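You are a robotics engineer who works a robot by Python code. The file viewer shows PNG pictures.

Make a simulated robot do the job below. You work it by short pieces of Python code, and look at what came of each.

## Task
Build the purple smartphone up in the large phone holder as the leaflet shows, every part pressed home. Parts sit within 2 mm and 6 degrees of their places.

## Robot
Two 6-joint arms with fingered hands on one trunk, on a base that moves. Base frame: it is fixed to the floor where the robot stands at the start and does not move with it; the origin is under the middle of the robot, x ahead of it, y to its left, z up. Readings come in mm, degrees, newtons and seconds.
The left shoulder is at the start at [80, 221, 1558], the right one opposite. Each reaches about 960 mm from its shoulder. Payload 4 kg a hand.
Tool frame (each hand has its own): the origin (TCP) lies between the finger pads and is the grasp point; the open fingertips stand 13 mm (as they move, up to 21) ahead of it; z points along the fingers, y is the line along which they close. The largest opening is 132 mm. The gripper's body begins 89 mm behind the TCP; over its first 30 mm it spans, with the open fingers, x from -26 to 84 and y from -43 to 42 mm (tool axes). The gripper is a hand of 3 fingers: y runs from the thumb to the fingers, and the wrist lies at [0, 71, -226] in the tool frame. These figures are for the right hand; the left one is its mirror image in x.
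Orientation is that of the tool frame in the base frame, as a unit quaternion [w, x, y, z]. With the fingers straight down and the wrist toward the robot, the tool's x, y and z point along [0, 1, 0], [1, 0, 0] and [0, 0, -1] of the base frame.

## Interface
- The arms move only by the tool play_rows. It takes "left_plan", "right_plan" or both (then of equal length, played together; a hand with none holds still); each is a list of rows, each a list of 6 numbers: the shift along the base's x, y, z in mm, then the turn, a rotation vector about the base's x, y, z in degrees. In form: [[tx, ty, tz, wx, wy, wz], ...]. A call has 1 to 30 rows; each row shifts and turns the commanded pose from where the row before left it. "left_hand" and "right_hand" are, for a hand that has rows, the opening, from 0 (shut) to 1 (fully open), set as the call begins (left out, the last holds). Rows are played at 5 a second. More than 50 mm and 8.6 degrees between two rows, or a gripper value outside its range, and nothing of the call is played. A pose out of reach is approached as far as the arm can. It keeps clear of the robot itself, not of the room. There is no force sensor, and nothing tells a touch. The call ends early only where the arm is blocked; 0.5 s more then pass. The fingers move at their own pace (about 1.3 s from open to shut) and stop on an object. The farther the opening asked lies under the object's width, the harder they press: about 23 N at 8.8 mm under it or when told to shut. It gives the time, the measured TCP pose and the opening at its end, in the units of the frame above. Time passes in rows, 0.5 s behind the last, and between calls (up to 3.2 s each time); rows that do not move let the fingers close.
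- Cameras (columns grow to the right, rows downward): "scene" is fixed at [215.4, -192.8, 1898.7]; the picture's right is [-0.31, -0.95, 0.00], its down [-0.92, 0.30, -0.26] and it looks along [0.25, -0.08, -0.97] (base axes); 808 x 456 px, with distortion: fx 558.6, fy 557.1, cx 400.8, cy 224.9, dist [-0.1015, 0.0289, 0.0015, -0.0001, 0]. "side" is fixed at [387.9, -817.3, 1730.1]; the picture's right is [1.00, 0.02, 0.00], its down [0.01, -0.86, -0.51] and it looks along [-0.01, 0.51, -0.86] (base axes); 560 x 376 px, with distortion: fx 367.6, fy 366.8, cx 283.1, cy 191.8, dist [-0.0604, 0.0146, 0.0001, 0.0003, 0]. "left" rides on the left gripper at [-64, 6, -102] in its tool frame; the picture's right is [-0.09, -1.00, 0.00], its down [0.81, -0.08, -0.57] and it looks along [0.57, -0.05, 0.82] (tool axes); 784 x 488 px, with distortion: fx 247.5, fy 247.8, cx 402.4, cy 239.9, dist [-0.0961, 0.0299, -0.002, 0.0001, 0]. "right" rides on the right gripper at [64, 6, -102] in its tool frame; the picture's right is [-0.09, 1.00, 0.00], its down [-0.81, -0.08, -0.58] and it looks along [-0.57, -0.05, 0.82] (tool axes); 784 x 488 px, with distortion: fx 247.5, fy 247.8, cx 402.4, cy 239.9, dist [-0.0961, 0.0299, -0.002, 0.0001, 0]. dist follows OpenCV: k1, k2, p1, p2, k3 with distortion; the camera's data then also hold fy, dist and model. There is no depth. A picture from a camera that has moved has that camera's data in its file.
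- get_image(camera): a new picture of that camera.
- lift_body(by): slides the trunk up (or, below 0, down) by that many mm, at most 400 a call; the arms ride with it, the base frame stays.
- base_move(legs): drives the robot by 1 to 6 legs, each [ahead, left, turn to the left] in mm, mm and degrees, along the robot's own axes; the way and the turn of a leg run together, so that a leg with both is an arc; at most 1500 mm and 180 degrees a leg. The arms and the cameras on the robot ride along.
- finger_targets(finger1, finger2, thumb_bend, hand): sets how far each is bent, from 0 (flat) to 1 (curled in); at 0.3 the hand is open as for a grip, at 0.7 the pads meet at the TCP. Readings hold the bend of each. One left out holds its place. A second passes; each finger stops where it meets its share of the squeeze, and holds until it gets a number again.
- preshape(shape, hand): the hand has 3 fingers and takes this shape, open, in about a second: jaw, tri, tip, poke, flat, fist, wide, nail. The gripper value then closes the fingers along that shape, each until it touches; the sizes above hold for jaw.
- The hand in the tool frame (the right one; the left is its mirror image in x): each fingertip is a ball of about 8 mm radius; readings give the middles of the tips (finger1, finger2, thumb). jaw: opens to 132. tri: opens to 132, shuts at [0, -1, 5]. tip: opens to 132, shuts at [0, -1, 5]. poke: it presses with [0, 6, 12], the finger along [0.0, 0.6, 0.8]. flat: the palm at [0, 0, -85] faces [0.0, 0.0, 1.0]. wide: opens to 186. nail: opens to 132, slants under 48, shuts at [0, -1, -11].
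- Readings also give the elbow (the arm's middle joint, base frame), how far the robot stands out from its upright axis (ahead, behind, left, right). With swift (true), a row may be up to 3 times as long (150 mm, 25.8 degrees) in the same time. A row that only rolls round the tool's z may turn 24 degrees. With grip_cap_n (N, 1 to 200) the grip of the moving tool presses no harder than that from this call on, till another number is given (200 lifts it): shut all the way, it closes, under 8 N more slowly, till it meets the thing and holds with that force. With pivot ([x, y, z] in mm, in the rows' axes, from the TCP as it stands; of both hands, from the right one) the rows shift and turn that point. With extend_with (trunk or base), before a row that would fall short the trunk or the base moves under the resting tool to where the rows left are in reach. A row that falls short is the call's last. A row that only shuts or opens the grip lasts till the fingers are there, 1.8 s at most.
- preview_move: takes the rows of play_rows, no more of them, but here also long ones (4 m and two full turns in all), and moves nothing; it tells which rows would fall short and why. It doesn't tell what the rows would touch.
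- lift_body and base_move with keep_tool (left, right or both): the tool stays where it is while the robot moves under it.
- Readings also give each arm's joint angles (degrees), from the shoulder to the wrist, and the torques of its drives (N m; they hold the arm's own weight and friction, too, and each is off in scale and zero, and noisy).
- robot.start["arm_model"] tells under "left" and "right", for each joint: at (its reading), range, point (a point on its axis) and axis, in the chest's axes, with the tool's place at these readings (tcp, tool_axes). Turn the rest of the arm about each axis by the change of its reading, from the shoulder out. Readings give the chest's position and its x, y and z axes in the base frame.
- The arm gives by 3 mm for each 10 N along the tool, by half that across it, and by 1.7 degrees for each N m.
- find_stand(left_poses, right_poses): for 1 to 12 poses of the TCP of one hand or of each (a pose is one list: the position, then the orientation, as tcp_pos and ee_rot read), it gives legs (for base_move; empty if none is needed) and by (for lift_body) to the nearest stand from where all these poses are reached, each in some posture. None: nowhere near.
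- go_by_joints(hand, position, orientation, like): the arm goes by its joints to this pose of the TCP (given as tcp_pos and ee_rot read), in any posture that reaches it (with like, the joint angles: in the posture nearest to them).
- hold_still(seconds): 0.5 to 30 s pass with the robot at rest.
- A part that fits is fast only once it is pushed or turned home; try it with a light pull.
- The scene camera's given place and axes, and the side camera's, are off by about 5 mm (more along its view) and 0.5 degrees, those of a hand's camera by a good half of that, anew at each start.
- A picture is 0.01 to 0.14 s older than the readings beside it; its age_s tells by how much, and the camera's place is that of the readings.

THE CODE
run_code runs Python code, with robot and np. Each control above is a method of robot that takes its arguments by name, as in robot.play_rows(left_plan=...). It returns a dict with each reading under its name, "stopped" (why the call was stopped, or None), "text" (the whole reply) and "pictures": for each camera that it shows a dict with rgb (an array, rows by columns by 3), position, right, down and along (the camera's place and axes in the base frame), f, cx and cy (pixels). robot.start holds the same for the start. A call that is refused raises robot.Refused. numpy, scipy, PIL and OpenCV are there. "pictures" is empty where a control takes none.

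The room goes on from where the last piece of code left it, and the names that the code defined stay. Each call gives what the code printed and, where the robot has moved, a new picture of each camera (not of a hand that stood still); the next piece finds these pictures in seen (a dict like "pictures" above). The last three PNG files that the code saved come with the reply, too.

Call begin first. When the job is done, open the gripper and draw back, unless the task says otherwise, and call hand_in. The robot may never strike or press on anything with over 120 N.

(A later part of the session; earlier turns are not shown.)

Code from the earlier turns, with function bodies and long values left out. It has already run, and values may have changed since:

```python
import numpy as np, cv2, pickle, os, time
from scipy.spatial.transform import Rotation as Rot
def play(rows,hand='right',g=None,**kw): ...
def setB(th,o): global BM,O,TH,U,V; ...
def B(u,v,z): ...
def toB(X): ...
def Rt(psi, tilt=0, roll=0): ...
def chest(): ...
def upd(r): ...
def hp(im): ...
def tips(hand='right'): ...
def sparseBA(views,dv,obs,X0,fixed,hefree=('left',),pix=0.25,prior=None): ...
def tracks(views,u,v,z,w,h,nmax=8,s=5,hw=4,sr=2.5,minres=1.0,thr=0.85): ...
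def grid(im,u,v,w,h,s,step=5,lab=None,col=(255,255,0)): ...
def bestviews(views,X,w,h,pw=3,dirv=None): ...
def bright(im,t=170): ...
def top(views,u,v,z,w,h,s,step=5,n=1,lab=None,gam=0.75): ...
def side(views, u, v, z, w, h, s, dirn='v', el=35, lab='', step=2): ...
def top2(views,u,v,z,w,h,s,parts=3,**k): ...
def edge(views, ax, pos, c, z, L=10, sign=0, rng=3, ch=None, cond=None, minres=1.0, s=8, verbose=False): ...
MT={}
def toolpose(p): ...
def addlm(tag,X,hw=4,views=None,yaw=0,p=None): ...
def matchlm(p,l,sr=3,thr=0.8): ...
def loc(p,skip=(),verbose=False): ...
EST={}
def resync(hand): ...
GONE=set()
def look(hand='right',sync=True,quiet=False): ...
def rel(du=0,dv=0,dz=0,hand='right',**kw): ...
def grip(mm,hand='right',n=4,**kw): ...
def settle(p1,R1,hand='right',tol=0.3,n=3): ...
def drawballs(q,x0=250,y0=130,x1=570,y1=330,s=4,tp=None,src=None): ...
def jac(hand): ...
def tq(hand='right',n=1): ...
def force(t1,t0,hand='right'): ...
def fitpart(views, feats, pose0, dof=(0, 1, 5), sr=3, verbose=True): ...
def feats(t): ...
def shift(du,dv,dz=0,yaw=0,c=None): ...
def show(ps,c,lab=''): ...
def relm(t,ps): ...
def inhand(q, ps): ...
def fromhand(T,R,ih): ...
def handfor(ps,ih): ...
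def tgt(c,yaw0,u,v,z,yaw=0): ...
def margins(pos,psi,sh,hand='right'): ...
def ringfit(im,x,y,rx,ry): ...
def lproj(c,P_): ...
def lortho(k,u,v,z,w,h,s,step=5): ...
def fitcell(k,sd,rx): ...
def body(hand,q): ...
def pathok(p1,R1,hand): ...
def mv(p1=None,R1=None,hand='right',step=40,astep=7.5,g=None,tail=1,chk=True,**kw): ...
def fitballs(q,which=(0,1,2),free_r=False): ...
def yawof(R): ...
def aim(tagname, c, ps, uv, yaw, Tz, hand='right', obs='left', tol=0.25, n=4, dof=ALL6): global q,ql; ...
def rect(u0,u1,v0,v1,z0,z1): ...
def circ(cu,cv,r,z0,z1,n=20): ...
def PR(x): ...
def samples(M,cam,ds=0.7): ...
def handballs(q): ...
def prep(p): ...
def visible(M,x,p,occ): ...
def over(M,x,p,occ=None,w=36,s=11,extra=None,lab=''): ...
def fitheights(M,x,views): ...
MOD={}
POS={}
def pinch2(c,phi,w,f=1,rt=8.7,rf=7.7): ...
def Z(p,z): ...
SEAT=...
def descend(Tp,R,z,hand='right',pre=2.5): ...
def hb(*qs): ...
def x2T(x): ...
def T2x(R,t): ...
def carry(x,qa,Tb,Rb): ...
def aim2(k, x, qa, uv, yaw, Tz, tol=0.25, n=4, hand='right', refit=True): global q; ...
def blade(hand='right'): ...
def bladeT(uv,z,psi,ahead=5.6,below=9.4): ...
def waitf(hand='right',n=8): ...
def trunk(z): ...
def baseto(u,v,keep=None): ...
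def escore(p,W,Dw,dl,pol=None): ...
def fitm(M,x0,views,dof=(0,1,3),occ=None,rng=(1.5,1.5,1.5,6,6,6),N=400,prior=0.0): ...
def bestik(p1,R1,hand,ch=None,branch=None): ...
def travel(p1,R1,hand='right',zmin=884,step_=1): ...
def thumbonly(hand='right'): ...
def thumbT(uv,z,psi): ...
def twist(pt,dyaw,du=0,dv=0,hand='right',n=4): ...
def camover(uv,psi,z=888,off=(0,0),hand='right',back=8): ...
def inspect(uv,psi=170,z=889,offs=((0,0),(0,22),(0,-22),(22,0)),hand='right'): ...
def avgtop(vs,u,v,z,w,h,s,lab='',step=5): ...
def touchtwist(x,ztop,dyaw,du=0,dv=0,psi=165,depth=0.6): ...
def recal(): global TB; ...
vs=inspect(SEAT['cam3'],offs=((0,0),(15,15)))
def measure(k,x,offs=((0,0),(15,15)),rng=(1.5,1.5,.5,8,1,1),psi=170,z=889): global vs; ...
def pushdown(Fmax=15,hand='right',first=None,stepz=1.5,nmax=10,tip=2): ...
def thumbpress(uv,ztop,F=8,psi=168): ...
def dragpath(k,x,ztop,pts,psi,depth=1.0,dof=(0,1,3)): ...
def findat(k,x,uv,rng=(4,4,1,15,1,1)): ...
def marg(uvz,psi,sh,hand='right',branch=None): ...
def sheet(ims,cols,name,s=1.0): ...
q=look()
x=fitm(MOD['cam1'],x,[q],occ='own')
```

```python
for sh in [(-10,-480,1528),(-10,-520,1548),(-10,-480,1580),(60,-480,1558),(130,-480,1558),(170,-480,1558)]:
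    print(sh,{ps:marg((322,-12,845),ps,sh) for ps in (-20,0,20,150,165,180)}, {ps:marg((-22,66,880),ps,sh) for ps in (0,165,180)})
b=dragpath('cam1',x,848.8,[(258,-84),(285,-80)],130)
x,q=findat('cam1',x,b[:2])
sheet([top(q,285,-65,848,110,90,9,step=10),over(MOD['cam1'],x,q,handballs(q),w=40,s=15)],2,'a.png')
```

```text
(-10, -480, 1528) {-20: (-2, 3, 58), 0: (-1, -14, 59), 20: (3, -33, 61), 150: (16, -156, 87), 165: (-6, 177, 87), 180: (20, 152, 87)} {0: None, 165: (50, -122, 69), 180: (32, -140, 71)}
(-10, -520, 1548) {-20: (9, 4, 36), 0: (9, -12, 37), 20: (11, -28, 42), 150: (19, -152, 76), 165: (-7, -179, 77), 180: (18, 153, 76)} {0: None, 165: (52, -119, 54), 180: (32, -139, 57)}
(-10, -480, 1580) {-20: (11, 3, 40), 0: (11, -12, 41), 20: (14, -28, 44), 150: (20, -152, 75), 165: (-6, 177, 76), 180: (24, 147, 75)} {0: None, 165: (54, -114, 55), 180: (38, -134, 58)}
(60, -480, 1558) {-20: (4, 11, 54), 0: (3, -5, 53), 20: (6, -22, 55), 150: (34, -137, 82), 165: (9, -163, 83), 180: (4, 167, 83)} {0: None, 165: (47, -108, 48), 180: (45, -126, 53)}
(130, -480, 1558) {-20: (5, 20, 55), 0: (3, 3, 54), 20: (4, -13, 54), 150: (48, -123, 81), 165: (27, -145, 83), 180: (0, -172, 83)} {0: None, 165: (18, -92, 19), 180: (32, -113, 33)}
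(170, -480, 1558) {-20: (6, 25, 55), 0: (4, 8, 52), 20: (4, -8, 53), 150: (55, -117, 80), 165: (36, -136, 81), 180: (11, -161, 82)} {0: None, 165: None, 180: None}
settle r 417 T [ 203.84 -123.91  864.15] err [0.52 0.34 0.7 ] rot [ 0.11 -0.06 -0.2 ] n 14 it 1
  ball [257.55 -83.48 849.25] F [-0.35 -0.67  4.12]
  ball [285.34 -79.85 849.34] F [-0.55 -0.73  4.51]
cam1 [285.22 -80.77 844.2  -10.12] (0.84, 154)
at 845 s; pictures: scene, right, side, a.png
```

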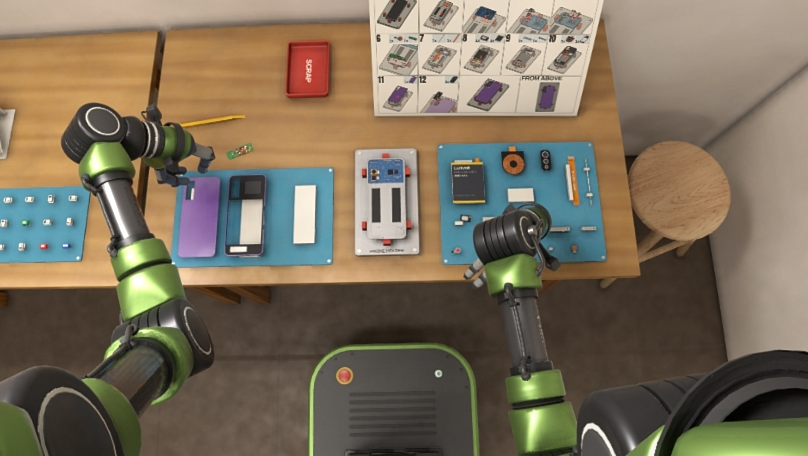

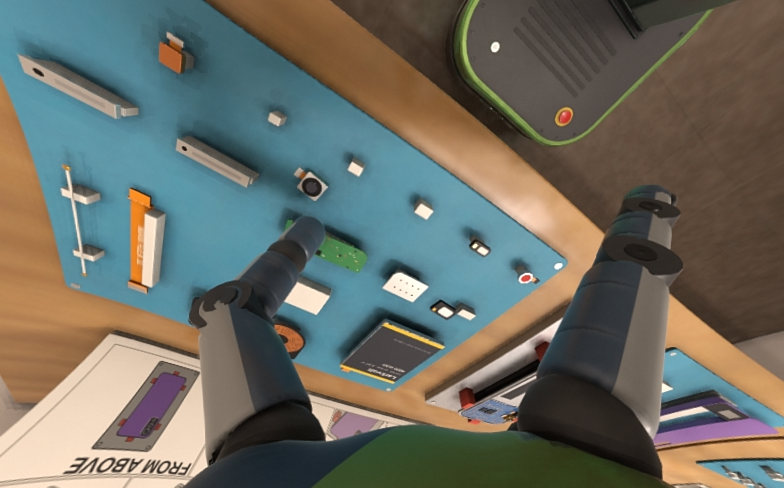

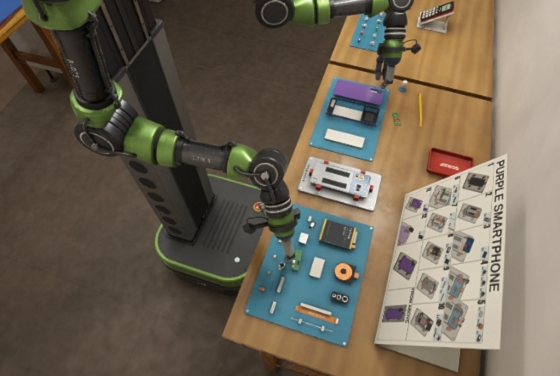

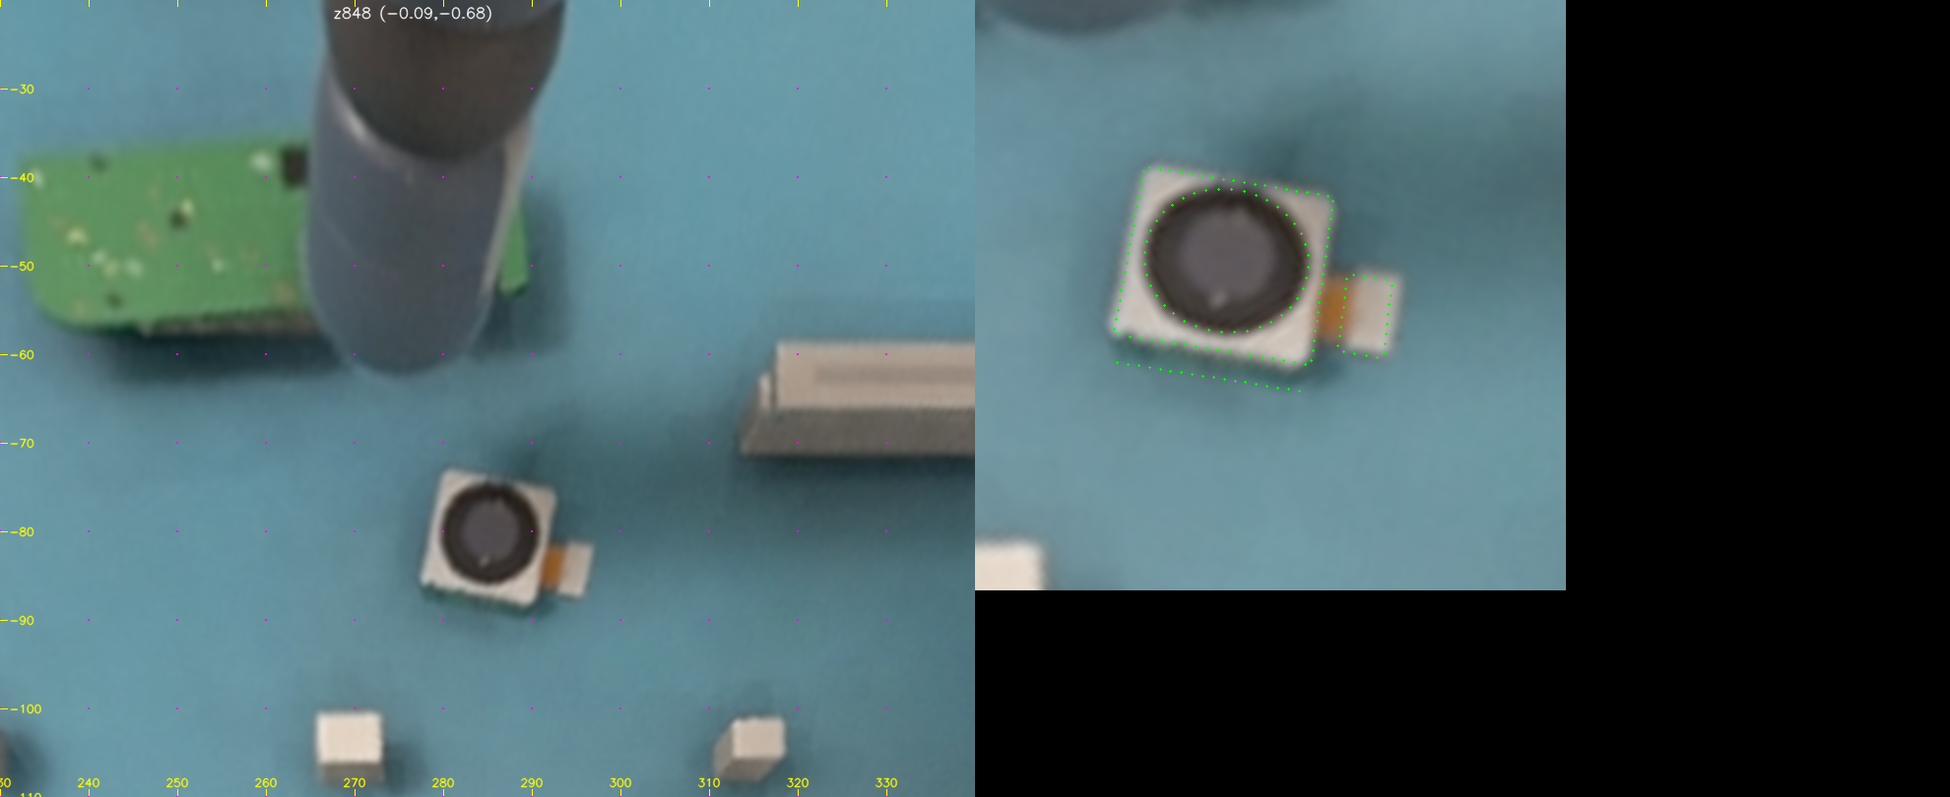

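```python
b=dragpath('cam1',x,848.8,[(300.3,-76),(300.6,-56),(308,-40),(320,-14)],130,depth=0.6)
x,q=findat('cam1',x,b[:2])
sheet([top(q,305,-25,848,130,110,8,step=10),over(MOD['cam1'],x,q,handballs(q),w=40,s=15)],2,'a.png')
rel(dz=15,step=15)
baseto(70,-480,keep='both'); trunk(1555)
```

```text
settle r 422 T [ 245.67 -114.24  862.85] err [ 0.05 -0.23 -0.6 ] rot [ 0.07 -0.2  -0.23] n 16 it 1
  ball [300.78 -76.27 849.45] F [-0.17 -0.11  1.32]
  ball [301.53 -56.51 849.59] F [ 0.03 -1.22  1.9 ]
  ball [308.84 -40.45 849.49] F [ 0.11 -0.88  0.8 ]
  ball [321.31 -14.6  849.51] F [-0.06 -1.52  0.84]
cam1 [320.57 -14.29 844.2  -11.31] (0.83, 154)
chest [  69.37 -477.61 1528.6 ]
chest [  68.6  -478.16 1553.5 ]
at 865 s; pictures: scene, right, side, a.png
```

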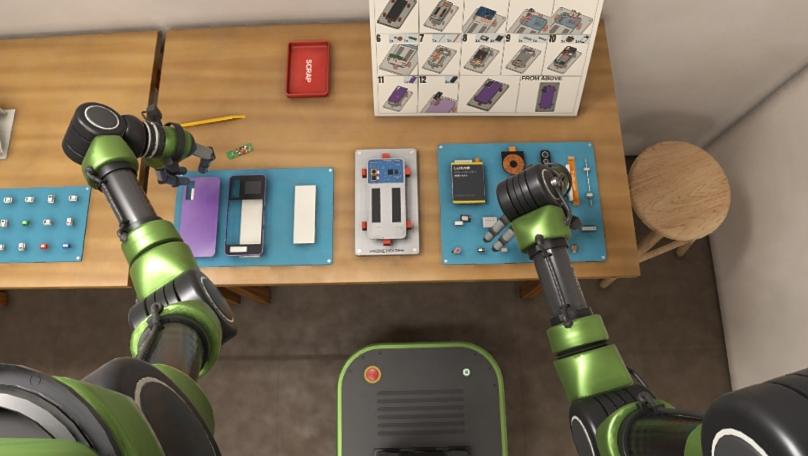

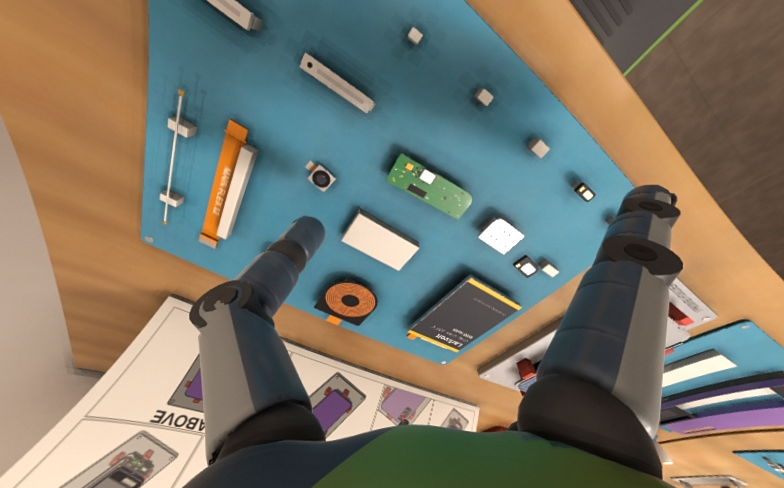

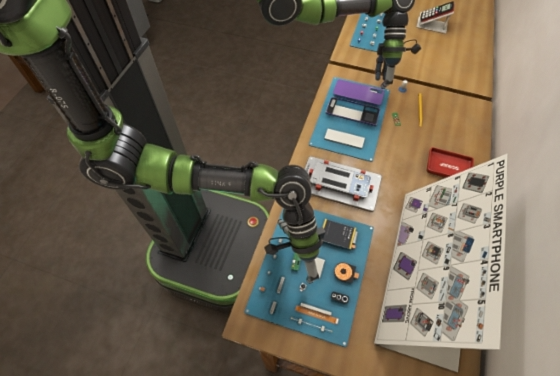

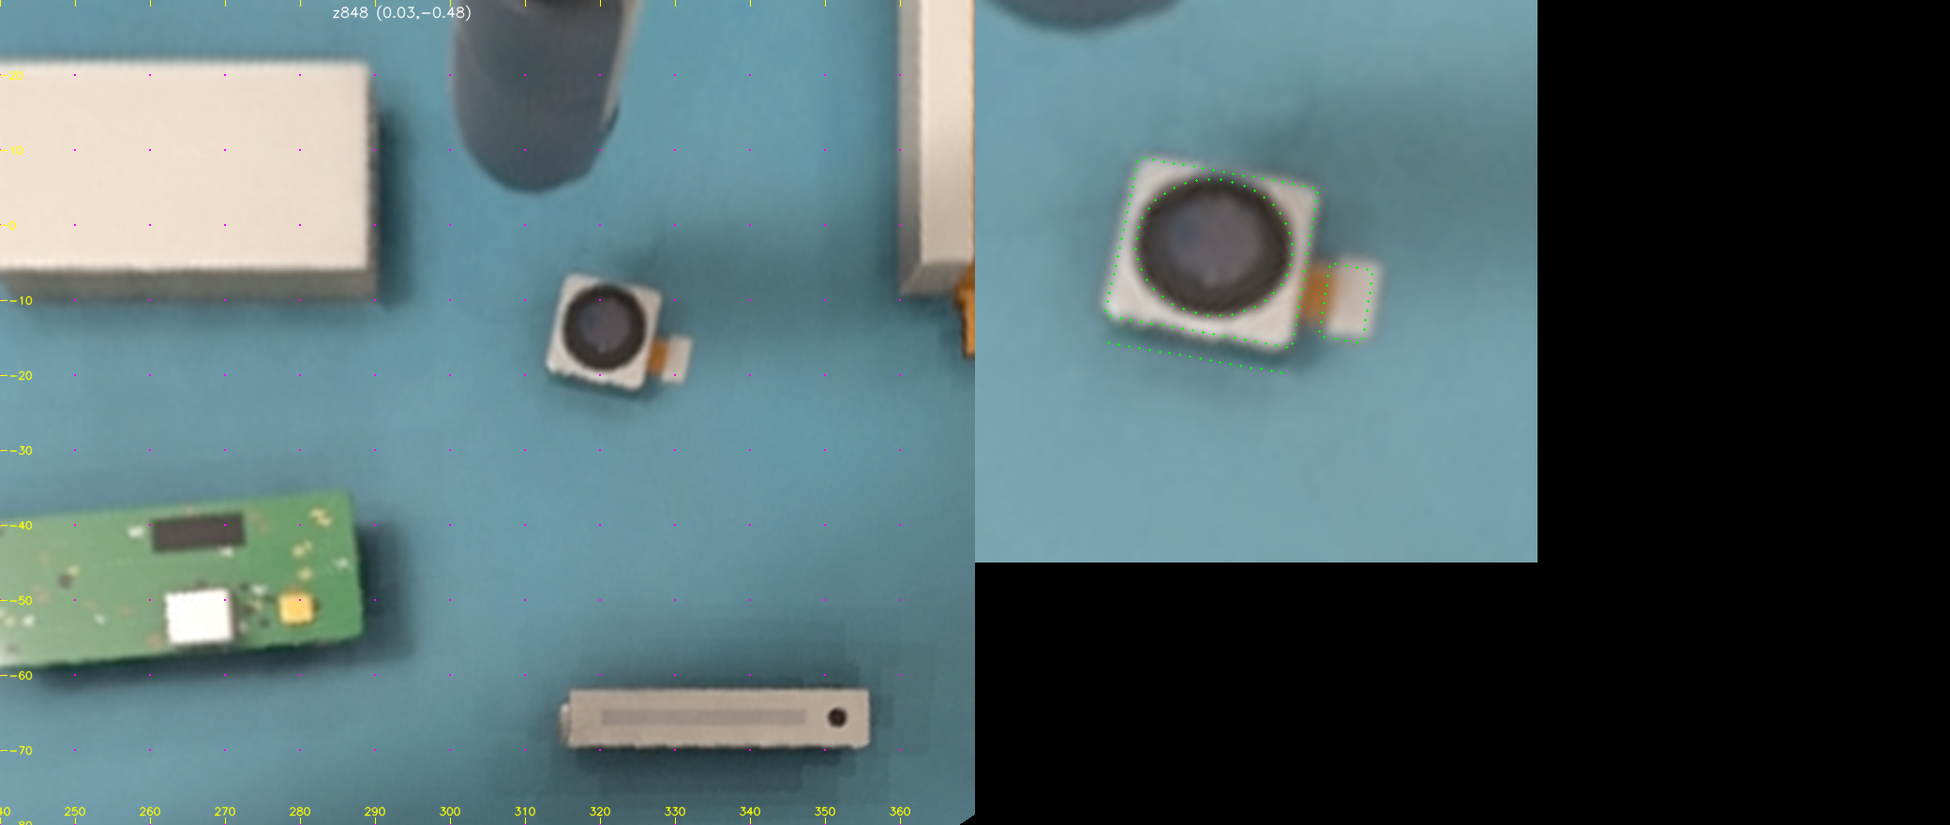

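```python
def nailshape(gap,hand='right'):
    upd(robot.preshape(shape='nail',hand=hand)); grip(gap,hand,n=7,grip_cap_n=10); waitf(hand)
def Tfor(uv,psi,px,py=0.2): return B(uv[0],uv[1],0)-Rt(psi)@np.array([px,py,0])
nailshape(12)
psi=180+x[3]-8; R=Rt(psi); Tp=Tfor(x,psi,5.5)
mv(Z(Tp,875),R,step=25,tail=1); q=look(); mv(Z(Tp,853),R,step=8,tail=2); q=look()
x=fitm(MOD['cam1'],x,[q],occ='own'); print(x,fitm.score); Tp=Tfor(x,psi,5.5)
q=descend(Tp,R,842.6,pre=4); im0=over(MOD['cam1'],x,q,handballs(q),w=50,s=12)
grip(0,n=8,grip_cap_n=4); waitf()
q=look(sync=False); qg=q
xg=fitm(MOD['cam1'],x,[q],occ='own',rng=(2,2,1,12,6,6)); print(xg,fitm.score); im1=over(MOD['cam1'],xg,q,handballs(q),w=50,s=12)
rel(dz=5,step=2,tail=1); rel(dz=8,step=4,tail=2); q=look(); tips()
xe=carry(xg,qg,q['T'],q['R']); print(xe)
xh=fitm(MOD['cam1'],xe,[q],occ='own',rng=(1.5,1.5,1,10,6,6)); print(xh,fitm.score)
sheet([im0,im1,over(MOD['cam1'],xh,q,handballs(q),w=50,s=12)],3,'a.png')
```

```text
nail 11.7 [[12.2, 13.4, -11.2], [-12.1, 13.5, -10.2], [0.5, -15.2, -12.4]] [0.72, 0.72, 0.53]
look r 428 T [315.37 -13.28 875.11] dev [-0.08 -1.    0.11] rot [0.01 0.04 0.3 ] n 14 sz 0.13
look r 429 T [315.67 -11.45 853.56] dev [0.22 0.83 0.56] rot [-0.08  0.02 -0.16] n 10 sz 0.15
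[320.66 -14.43 844.2  -10.24   0.     0.  ] (0.92, 131)
look r 431 T [315.59 -12.23 843.21] dev [0.05 0.19 0.61] rot [-0.13 -0.01  0.28] n 11 sz 0.14
  F [0.11 0.26 0.2 ]
nail 1.7 [[11.8, 11.1, -9.8], [-11.9, 7.2, -11.0], [-0.1, -10.3, -12.2]] [0.73, 0.75, 0.58]
look r 432 T [315.51 -12.18 843.69] dev [-0.03  0.24  1.09] rot [-0.11 -0.02  0.26] n 10 sz 0.15
[320.68 -13.41 844.2   -5.29   0.     0.  ] (0.75, 103)
look r 433 T [315.58 -12.67 855.34] dev [ 0.04 -0.25 -0.26] rot [-0.02  0.07  0.31] n 11 sz 0.16
nail 1.6 [[11.8, 11.1, -9.8], [-11.9, 7.2, -11.0], [-0.1, -10.3, -12.2]] [0.73, 0.75, 0.58]
[320.74 -13.9  855.84  -5.24   0.08   0.1 ]
[320.75 -13.75 855.84  -6.43   0.08   0.1 ] (0.73, 102)
at 880 s; pictures: scene, right, side, a.png
```

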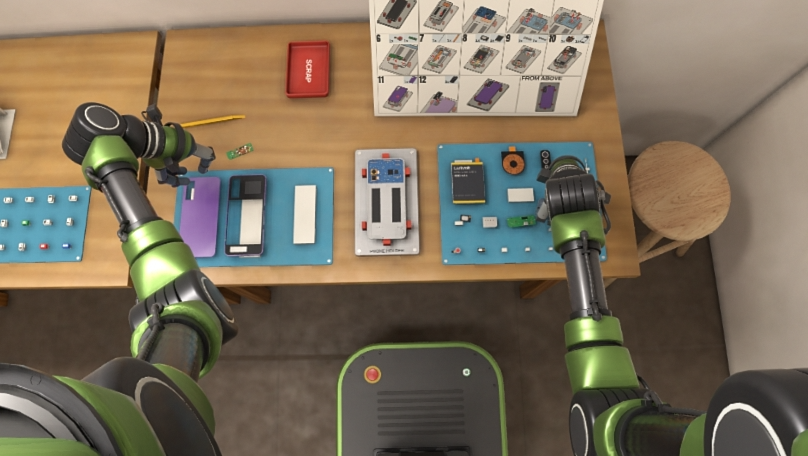

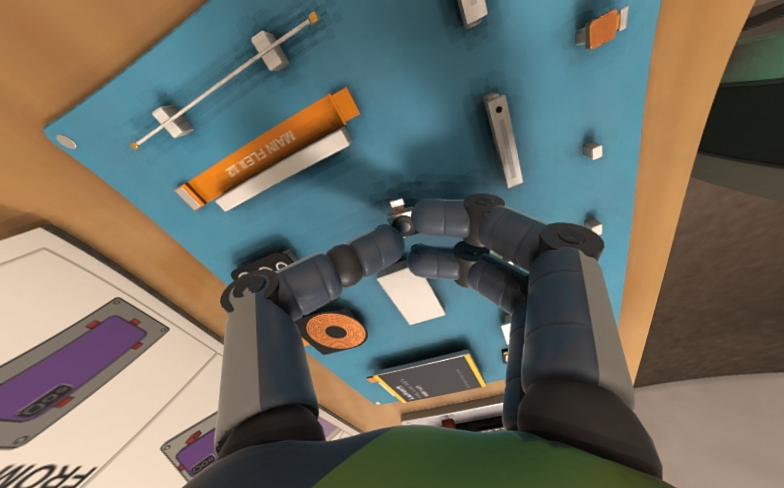

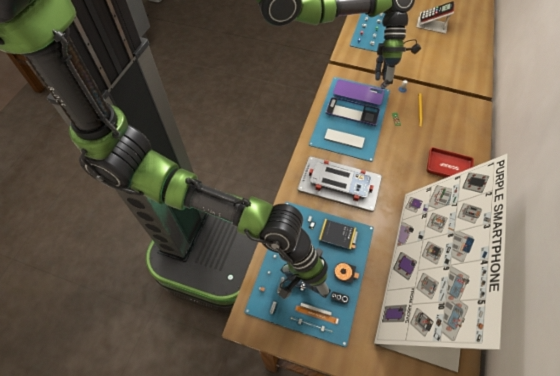

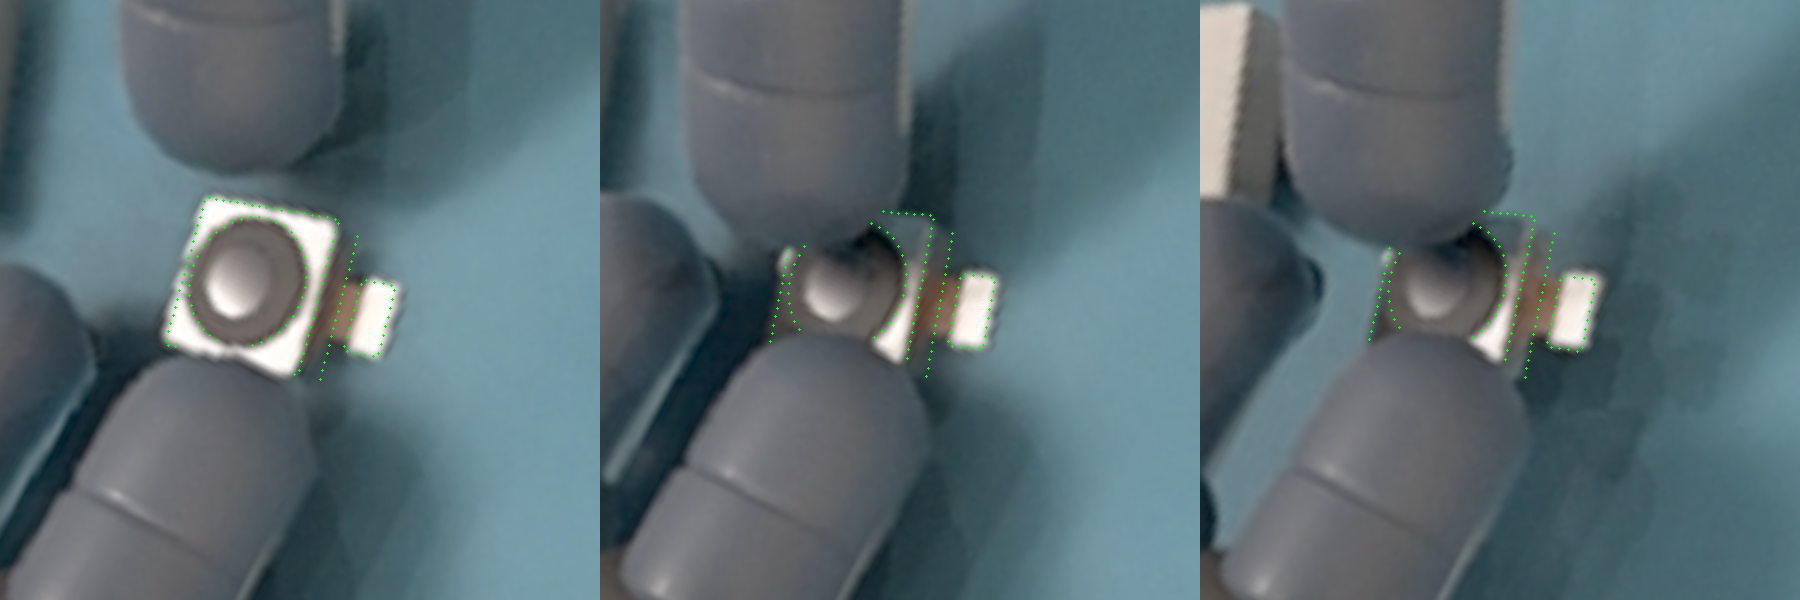

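```python
def carryto(k,xa,qa,uv,yaw,z,zc=885,step=20):
    rel(dz=zc-EST['right'][0][2],step=12,tail=0)
    T,R=EST['right']; xe=carry(xa,qa,T,R); Rz=Rot.from_euler('z',yaw-xe[3],degrees=True).as_matrix()
    T1=B(uv[0],uv[1],0)+Rz@(T-B(*xe[:3])); T1[2]=zc
    mv(T1,Rz@R,step=step,astep=4,tail=2); q=look(); tips()
    mv(Z(T1,z),Rz@R,step=6,tail=2); q=look()
    xe=carry(xa,qa,q['T'],q['R']); xh=fitm(MOD[k],xe,[q],occ='own',rng=(1.5,1.5,1,8,6,6)); print(xe[:4],'->',xh[:4],fitm.score)
    return xh,q
xa,qa=carryto('cam1',xh,q,SEAT['cam1'],0,877)
t0=tq(); xe=aim2('cam1',xa,qa,SEAT['cam1'][:2],0,872.6,n=5); print(force(tq(),t0))
xh=fitm(MOD['cam1'],xe,[q],occ='own',rng=(1,1,1,6,6,6)); print(xh,fitm.score); q1=q
im1=over(MOD['cam1'],xh,q,handballs(q),w=36,s=18,extra=np.r_[SEAT['cam1'][:2],867.85,0])
if np.abs(xh[:2]-SEAT['cam1'][:2]).max()<0.6 and abs(xh[3])<2.5:
    grip(9,n=5); q=look(sync=False); tips()
    rel(dz=8,step=3,tail=2); q=look()
    x=fitm(MOD['cam1'],[*SEAT['cam1'][:2],867.85,0],[q],occ='own',rng=(2,2,1,12,6,6)); print(x,fitm.score)
    sheet([im1,over(MOD['cam1'],x,q,handballs(q),w=36,s=18)],2,'a.png')
else: sheet([im1],1,'a.png')
```

```text
look r 434 T [-25.36  68.58 885.96] dev [2.07 1.35 0.96] rot [ 0.35 -0.   -0.2 ] n 17 sz 0.14
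nail 1.6 [[11.8, 11.1, -9.8], [-11.9, 7.2, -11.0], [-0.1, -10.3, -12.2]] [0.73, 0.75, 0.58]
look r 435 T [-28.04  67.35 876.76] dev [-0.61  0.11 -0.24] rot [-0.29 -0.13 -0.2 ] n 16 sz 0.13
[-22.77  66.84 877.27  -0.2 ] -> [-22.76  66.83 877.27   0.56] (0.85, 103)
aim 436 [-22.17  66.93 872.68   0.58] Tz 872.17 n 18
[-0.08  0.25 -0.  ]
[-22.16  66.98 872.68   0.34  -0.08   0.  ] (0.87, 102)
look r 437 T [-27.31  67.2  871.93] dev [ 0.13 -0.25 -0.24] rot [-0.06 -0.   -0.  ] n 17 sz 0.13
nail 9.2 [[12.2, 13.3, -10.2], [-11.4, 13.3, -11.1], [0.5, -14.8, -11.1]] [0.72, 0.72, 0.54]
look r 438 T [-27.28  66.91 879.55] dev [ 0.16 -0.54 -0.61] rot [-0.11 -0.03 -0.01] n 17 sz 0.14
[-21.26  67.04 867.85   0.63   0.     0.  ] (0.86, 148)
at 891 s; pictures: scene, right, side, a.png
```

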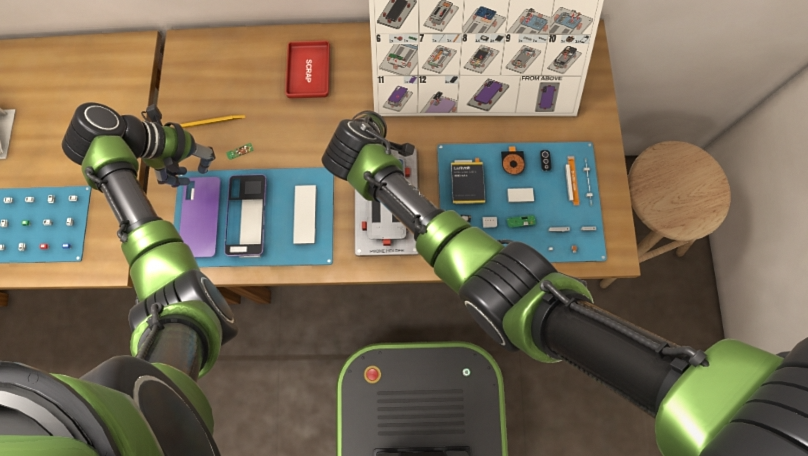

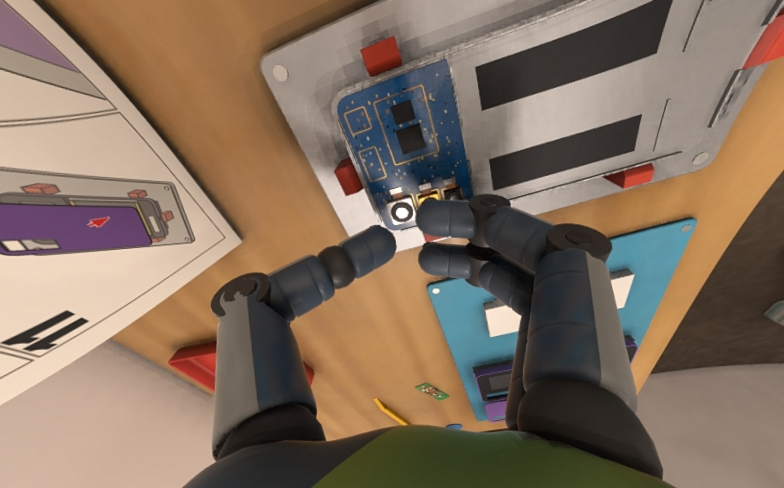

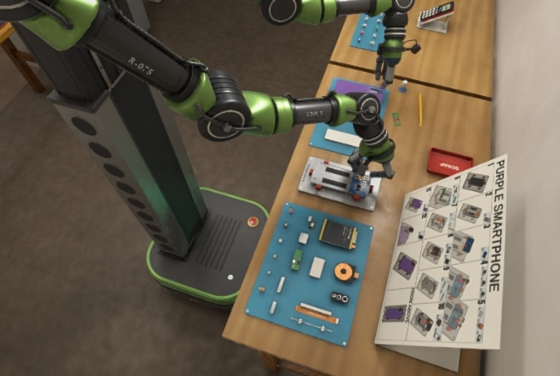

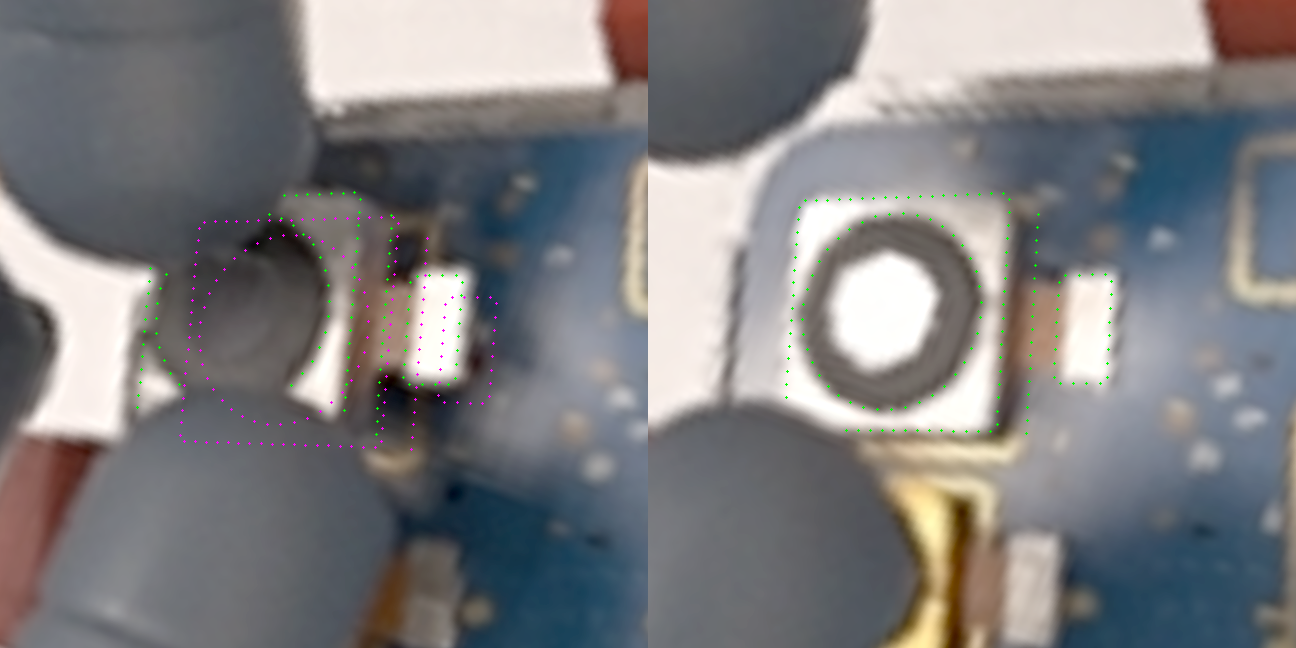

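```python
def tothumb(z=900):
    rel(dz=max(0,890-EST['right'][0][2])+0.1,step=8,tail=0); grip(40,n=1); mv(Z(EST['right'][0],z),tail=0); thumbonly(); return recal()
def seatit(k,x,ztop,F=15,psi=168,tol=0.6):
    x=measure(k,x,psi=psi)
    for i in range(2):
        e=SEAT[k][:2]-x[:2]
        if np.abs(e).max()<tol and abs(x[3])<3: break
        touchtwist(x,ztop,float(np.clip(-x[3]*2.5,-18,18)) if abs(x[3])>2 else 0,*(e*1.05),psi=psi-3); x=measure(k,x,psi=psi,rng=(2,2,.5,10,1,1))
    e=SEAT[k][:2]-x[:2]
    if np.abs(e).max()>1 or abs(x[3])>4: print('NOT pressed'); return x
    thumbpress(x[:2],ztop,F=F,psi=psi); recal(); return measure(k,x,offs=((0,0),),psi=psi)
tothumb(); x=seatit('cam1',x,872.45)
sheet([avgtop(vs,0,56,871,76,56,14)],1,'a.png')
```

```text
fingers 145.2 [[11.9, 104.1, -12.9], [-12.3, 102.8, -13.0], [0.2, -54.9, 3.4]] [0.0, 0.0, 0.42]
look r 439 T [-27.6   67.04 900.68] dev [-0.32  0.13  0.68] rot [ 0.08 -0.08  0.04] n 23 sz 0.15
TB [  0.   -55.1    4.35] [  0.2 -54.9   3.4]
cam1 [-21.6   66.77 867.85   0.17] (0.82, 272) err [0.56 0.03]
settle r 443 T [-33.01  12.54 886.83] err [ 0.04 -0.34 -0.67] rot [-0.02  0.22  0.23] n 26 it 1
push cmd/true/F(tip): 884.3/885.7/0.2N(-21.5,66.1,882.4) 883.1/885.7/3.2N(-22.2,66.6,881.4) 881.9/885.4/5.8N(-22.7,68.5,880.0) 880.7/886.0/9.1N(-22.7,67.3,880.2) 879.5/883.5/4.1N(-22.1,67.7,879.9) 878.3/883.2/6.2N(-21.5,68.3,880.6) 877.1/882.8/7.9N(-21.5,68.5,880.4) 875.9/882.5/10.6N(-22.5,67.4,880.8) 874.7/882.1/11.8N(-22.5,67.4,880.5)
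look r 453 T [-32.3   12.83 897.46] dev [ 0.75 -0.04 -0.04] rot [-0.21  0.02 -0.34] n 29 sz 0.08
TB [  0.  -52.2   4.5] [  0.2 -51.8   4.5]
cam1 [-22.49  66.71 867.85   0.17] (0.75, 136) err [-0.32 -0.03]
at 917 s; pictures: scene, right, side, a.png
```

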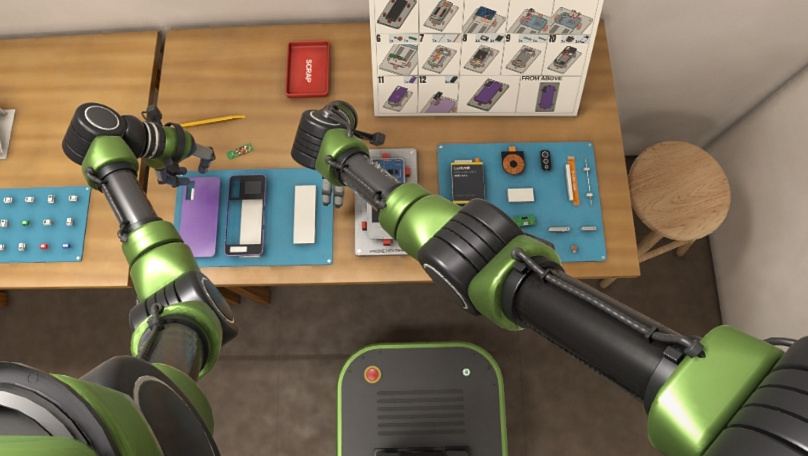

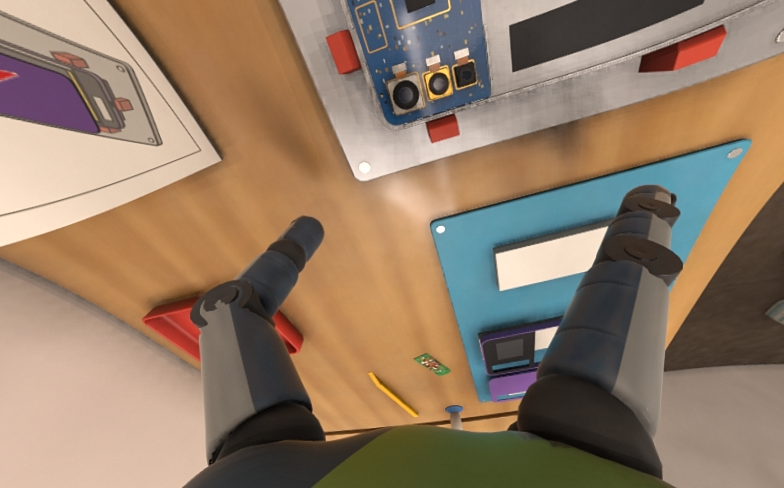

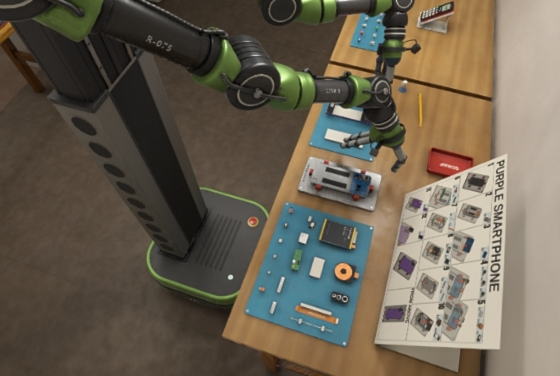

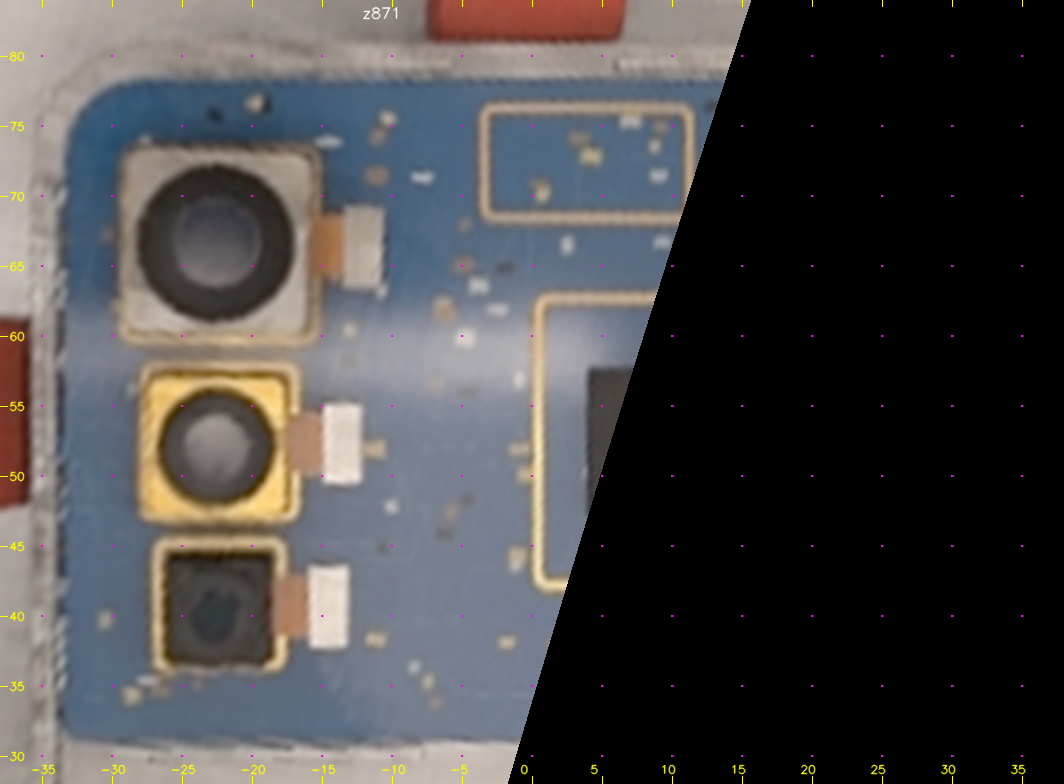

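```python
def pushdown(Fmax=15,hand='right',first=None,stepz=1.5,nmax=16,tip=2):
    t0=tq(hand); log=[]
    for i in range(nmax):
        rel(0,0,-(first if (first and i==0) else stepz),hand=hand,step=1.5,tail=1,chk=False); q=look(hand,sync=False,quiet=True); F=force(tq(hand),t0,hand)
        b=toB(q['T']+q['R']@q['tips'][tip]); log.append('%.1f/%.1f/%.1fN(%.1f,%.1f,%.1f)'%(EST[hand][0][2],q['T'][2],F[2],b[0],b[1],b[2]))
        if F[2]>Fmax or (q['T'][2]-EST[hand][0][2])>Fmax*0.65+1.0: break
    print('push cmd/true/F(tip):',' '.join(log)); play([[0]*6]*4,hand); return q
def thumbpress(uv,ztop,F=8,psi=168):
    mv(thumbT(uv,ztop+8,psi),Rt(psi),step=20,tail=1); settle(thumbT(uv,ztop+2,psi),Rt(psi),n=2); q=pushdown(F,first=2.5,stepz=1.5,nmax=18)
    mv(thumbT(uv,ztop+5,psi),Rt(psi),step=2); rel(dz=7,step=7); return q
def dragtest(k,x,ztop,du=0,dv=3,psi=165):
    touchtwist(x,ztop,0,du,dv,psi=psi,depth=1.2); x1=measure(k,x,offs=((0,0),),rng=(3,3,.5,6,1,1)); print('  MOVED by',x1[:4]-x[:4]); return x1
x1c=dragtest('cam1',x,872.45,3,0)
x2c=dragtest('cam2',np.array([-22.17,52.28,867.85,0,0,0]),871.95,-3,0)
```

```text
settle r 456 T [-35.64  16.55 887.82] err [0.36 0.26 0.17] rot [0.34 0.15 0.  ] n 24 it 1
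  touch [-22.76  66.8  872.66] [ 0.48 -0.55  2.75]
  end   [-20.23  66.81 872.52] [-0.9   0.16  2.78]
cam1 [-22.07  66.3  867.85   0.68] (0.75, 136) err [ 0.1  -0.44]
  MOVED by [ 0.42 -0.41  0.    0.52]
settle r 460 T [-35.91   2.03 887.24] err [-0.23  0.17  0.09] rot [-0.14 -0.2   0.23] n 23 it 0
  touch [-22.47  52.   871.44] [-0.09  0.26  0.97]
  end   [-24.94  52.26 871.49] [1.03 0.71 0.82]
cam2 [-22.32  52.23 867.85   0.39] (0.7, 100) err [-0.14  0.04]
  MOVED by [-0.15 -0.05  0.    0.39]
at 935 s; pictures: scene, right, side
```

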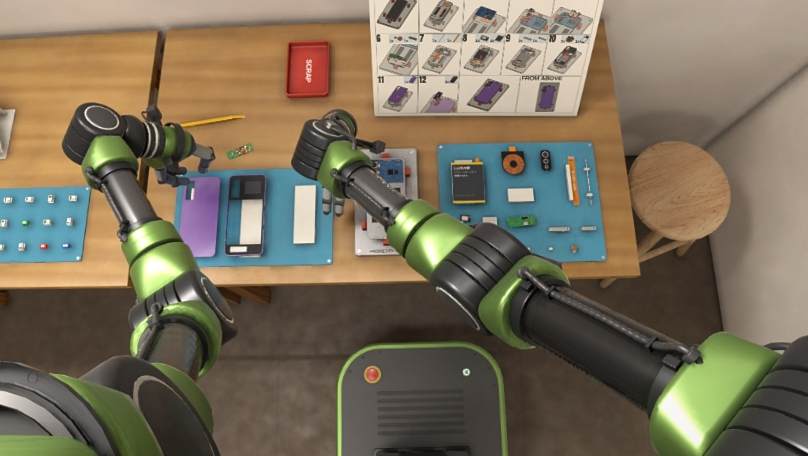

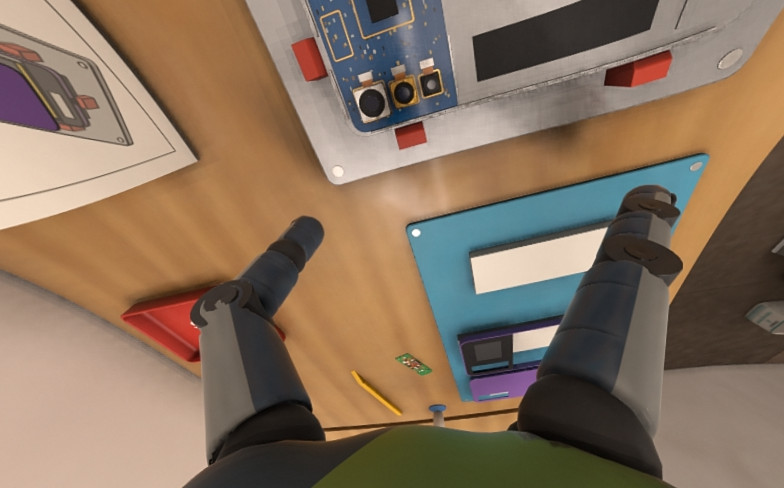

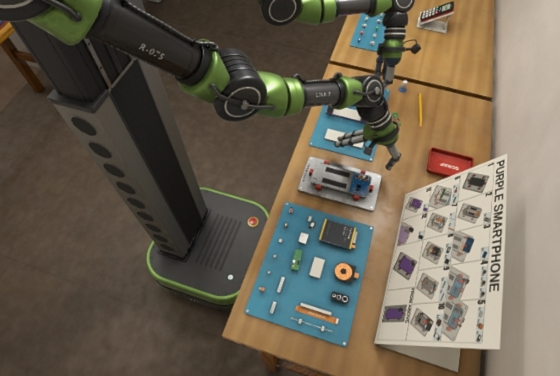

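```python
def Rhor(t,az=0):
    e=U*np.cos(np.radians(az))+V*np.sin(np.radians(az)); Zv=np.array([0,0,1.]); t=np.radians(t)
    z=np.cos(t)*e-np.sin(t)*Zv; x=-(np.sin(t)*e+np.cos(t)*Zv); return np.c_[x,np.cross(z,x),z]
for t in (0,10):
  for az in (0,30,60,90):
    for c in ((0,-60,1050),(0,0,1050)):
        R=Rhor(t,az); T=B(*c)-R@MT['left']; b=bestik(T,R,'left'); print(t,az,c,None if b is None else (np.round(b[0]),round(b[1])))
```

```text
0 0 (0, -60, 1050) (array([  -4.,   17.,    0.,   39.,   68., -119.,  -39.]), -4)
0 0 (0, 0, 1050) None
0 30 (0, -60, 1050) (array([ -2.,   2.,   0.,  59.,  86., -97., -28.]), 18)
0 30 (0, 0, 1050) (array([ -2.,  14.,   0.,  44.,  86., -97., -32.]), 18)
0 60 (0, -60, 1050) None
0 60 (0, 0, 1050) None
0 90 (0, -60, 1050) None
0 90 (0, 0, 1050) None
10 0 (0, -60, 1050) (array([  -3.,   13.,    0.,   50.,   63., -119.,  -30.]), -4)
10 0 (0, 0, 1050) (array([  -3.,   31.,    0.,   19.,   58., -113.,  -42.]), 2)
10 30 (0, -60, 1050) (array([ -1.,  -1.,   0.,  67.,  79., -96., -18.]), 19)
10 30 (0, 0, 1050) (array([ -1.,  10.,   0.,  55.,  79., -95., -20.]), 20)
10 60 (0, -60, 1050) (array([ -7., -12.,   0.,  78.,  93., -63., -16.]), 52)
10 60 (0, 0, 1050) (array([ -6.,  -3.,   0.,  70.,  93., -64., -15.]), 51)
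10 90 (0, -60, 1050) None
10 90 (0, 0, 1050) None
at 935 s; pictures: none, as the robot has not moved
```

```python
LPARK=(EST['left'][0].copy(),EST['left'][1].copy())
mv(Z(EST['right'][0],930),tail=0); nailshape(16)
mv(B(190,-60,1045),Rt(165),tail=0)
Rl=Rhor(8,30); cl_=B(-20,-60,1040); Tl=cl_-Rl@MT['left']
travel(Tl,Rl,'left',zmin=900); resync('left')
e=U*np.cos(np.radians(30))+V*np.sin(np.radians(30))
Tr=cl_+e*68+[0,0,-6]
print([ (ps,marg(toB(Tr),ps,toB(chest()[0]))) for ps in (120,180,195,205,210)])
print(pathok(Tr,Rt(200),'right'))
```

```text
nail 15.8 [[11.4, 16.1, -11.2], [-11.3, 15.9, -10.9], [-0.4, -17.8, -12.2]] [0.71, 0.71, 0.51]
[(120, (4, -91, 93)), (180, (30, -142, 105)), (195, (14, -158, 107)), (205, (2, -169, 108)), (210, (-4, -175, 108))]
(np.float64(8.134232795350073), np.float64(7.408090514442833e-13), np.float64(40.96320581202008), np.float64(254.92820019104113), array([ -35.88,    1.5 ,    0.  ,  108.03,  -10.75,  -71.05, -163.87]))
at 948 s; pictures: scene, right, left, side
```

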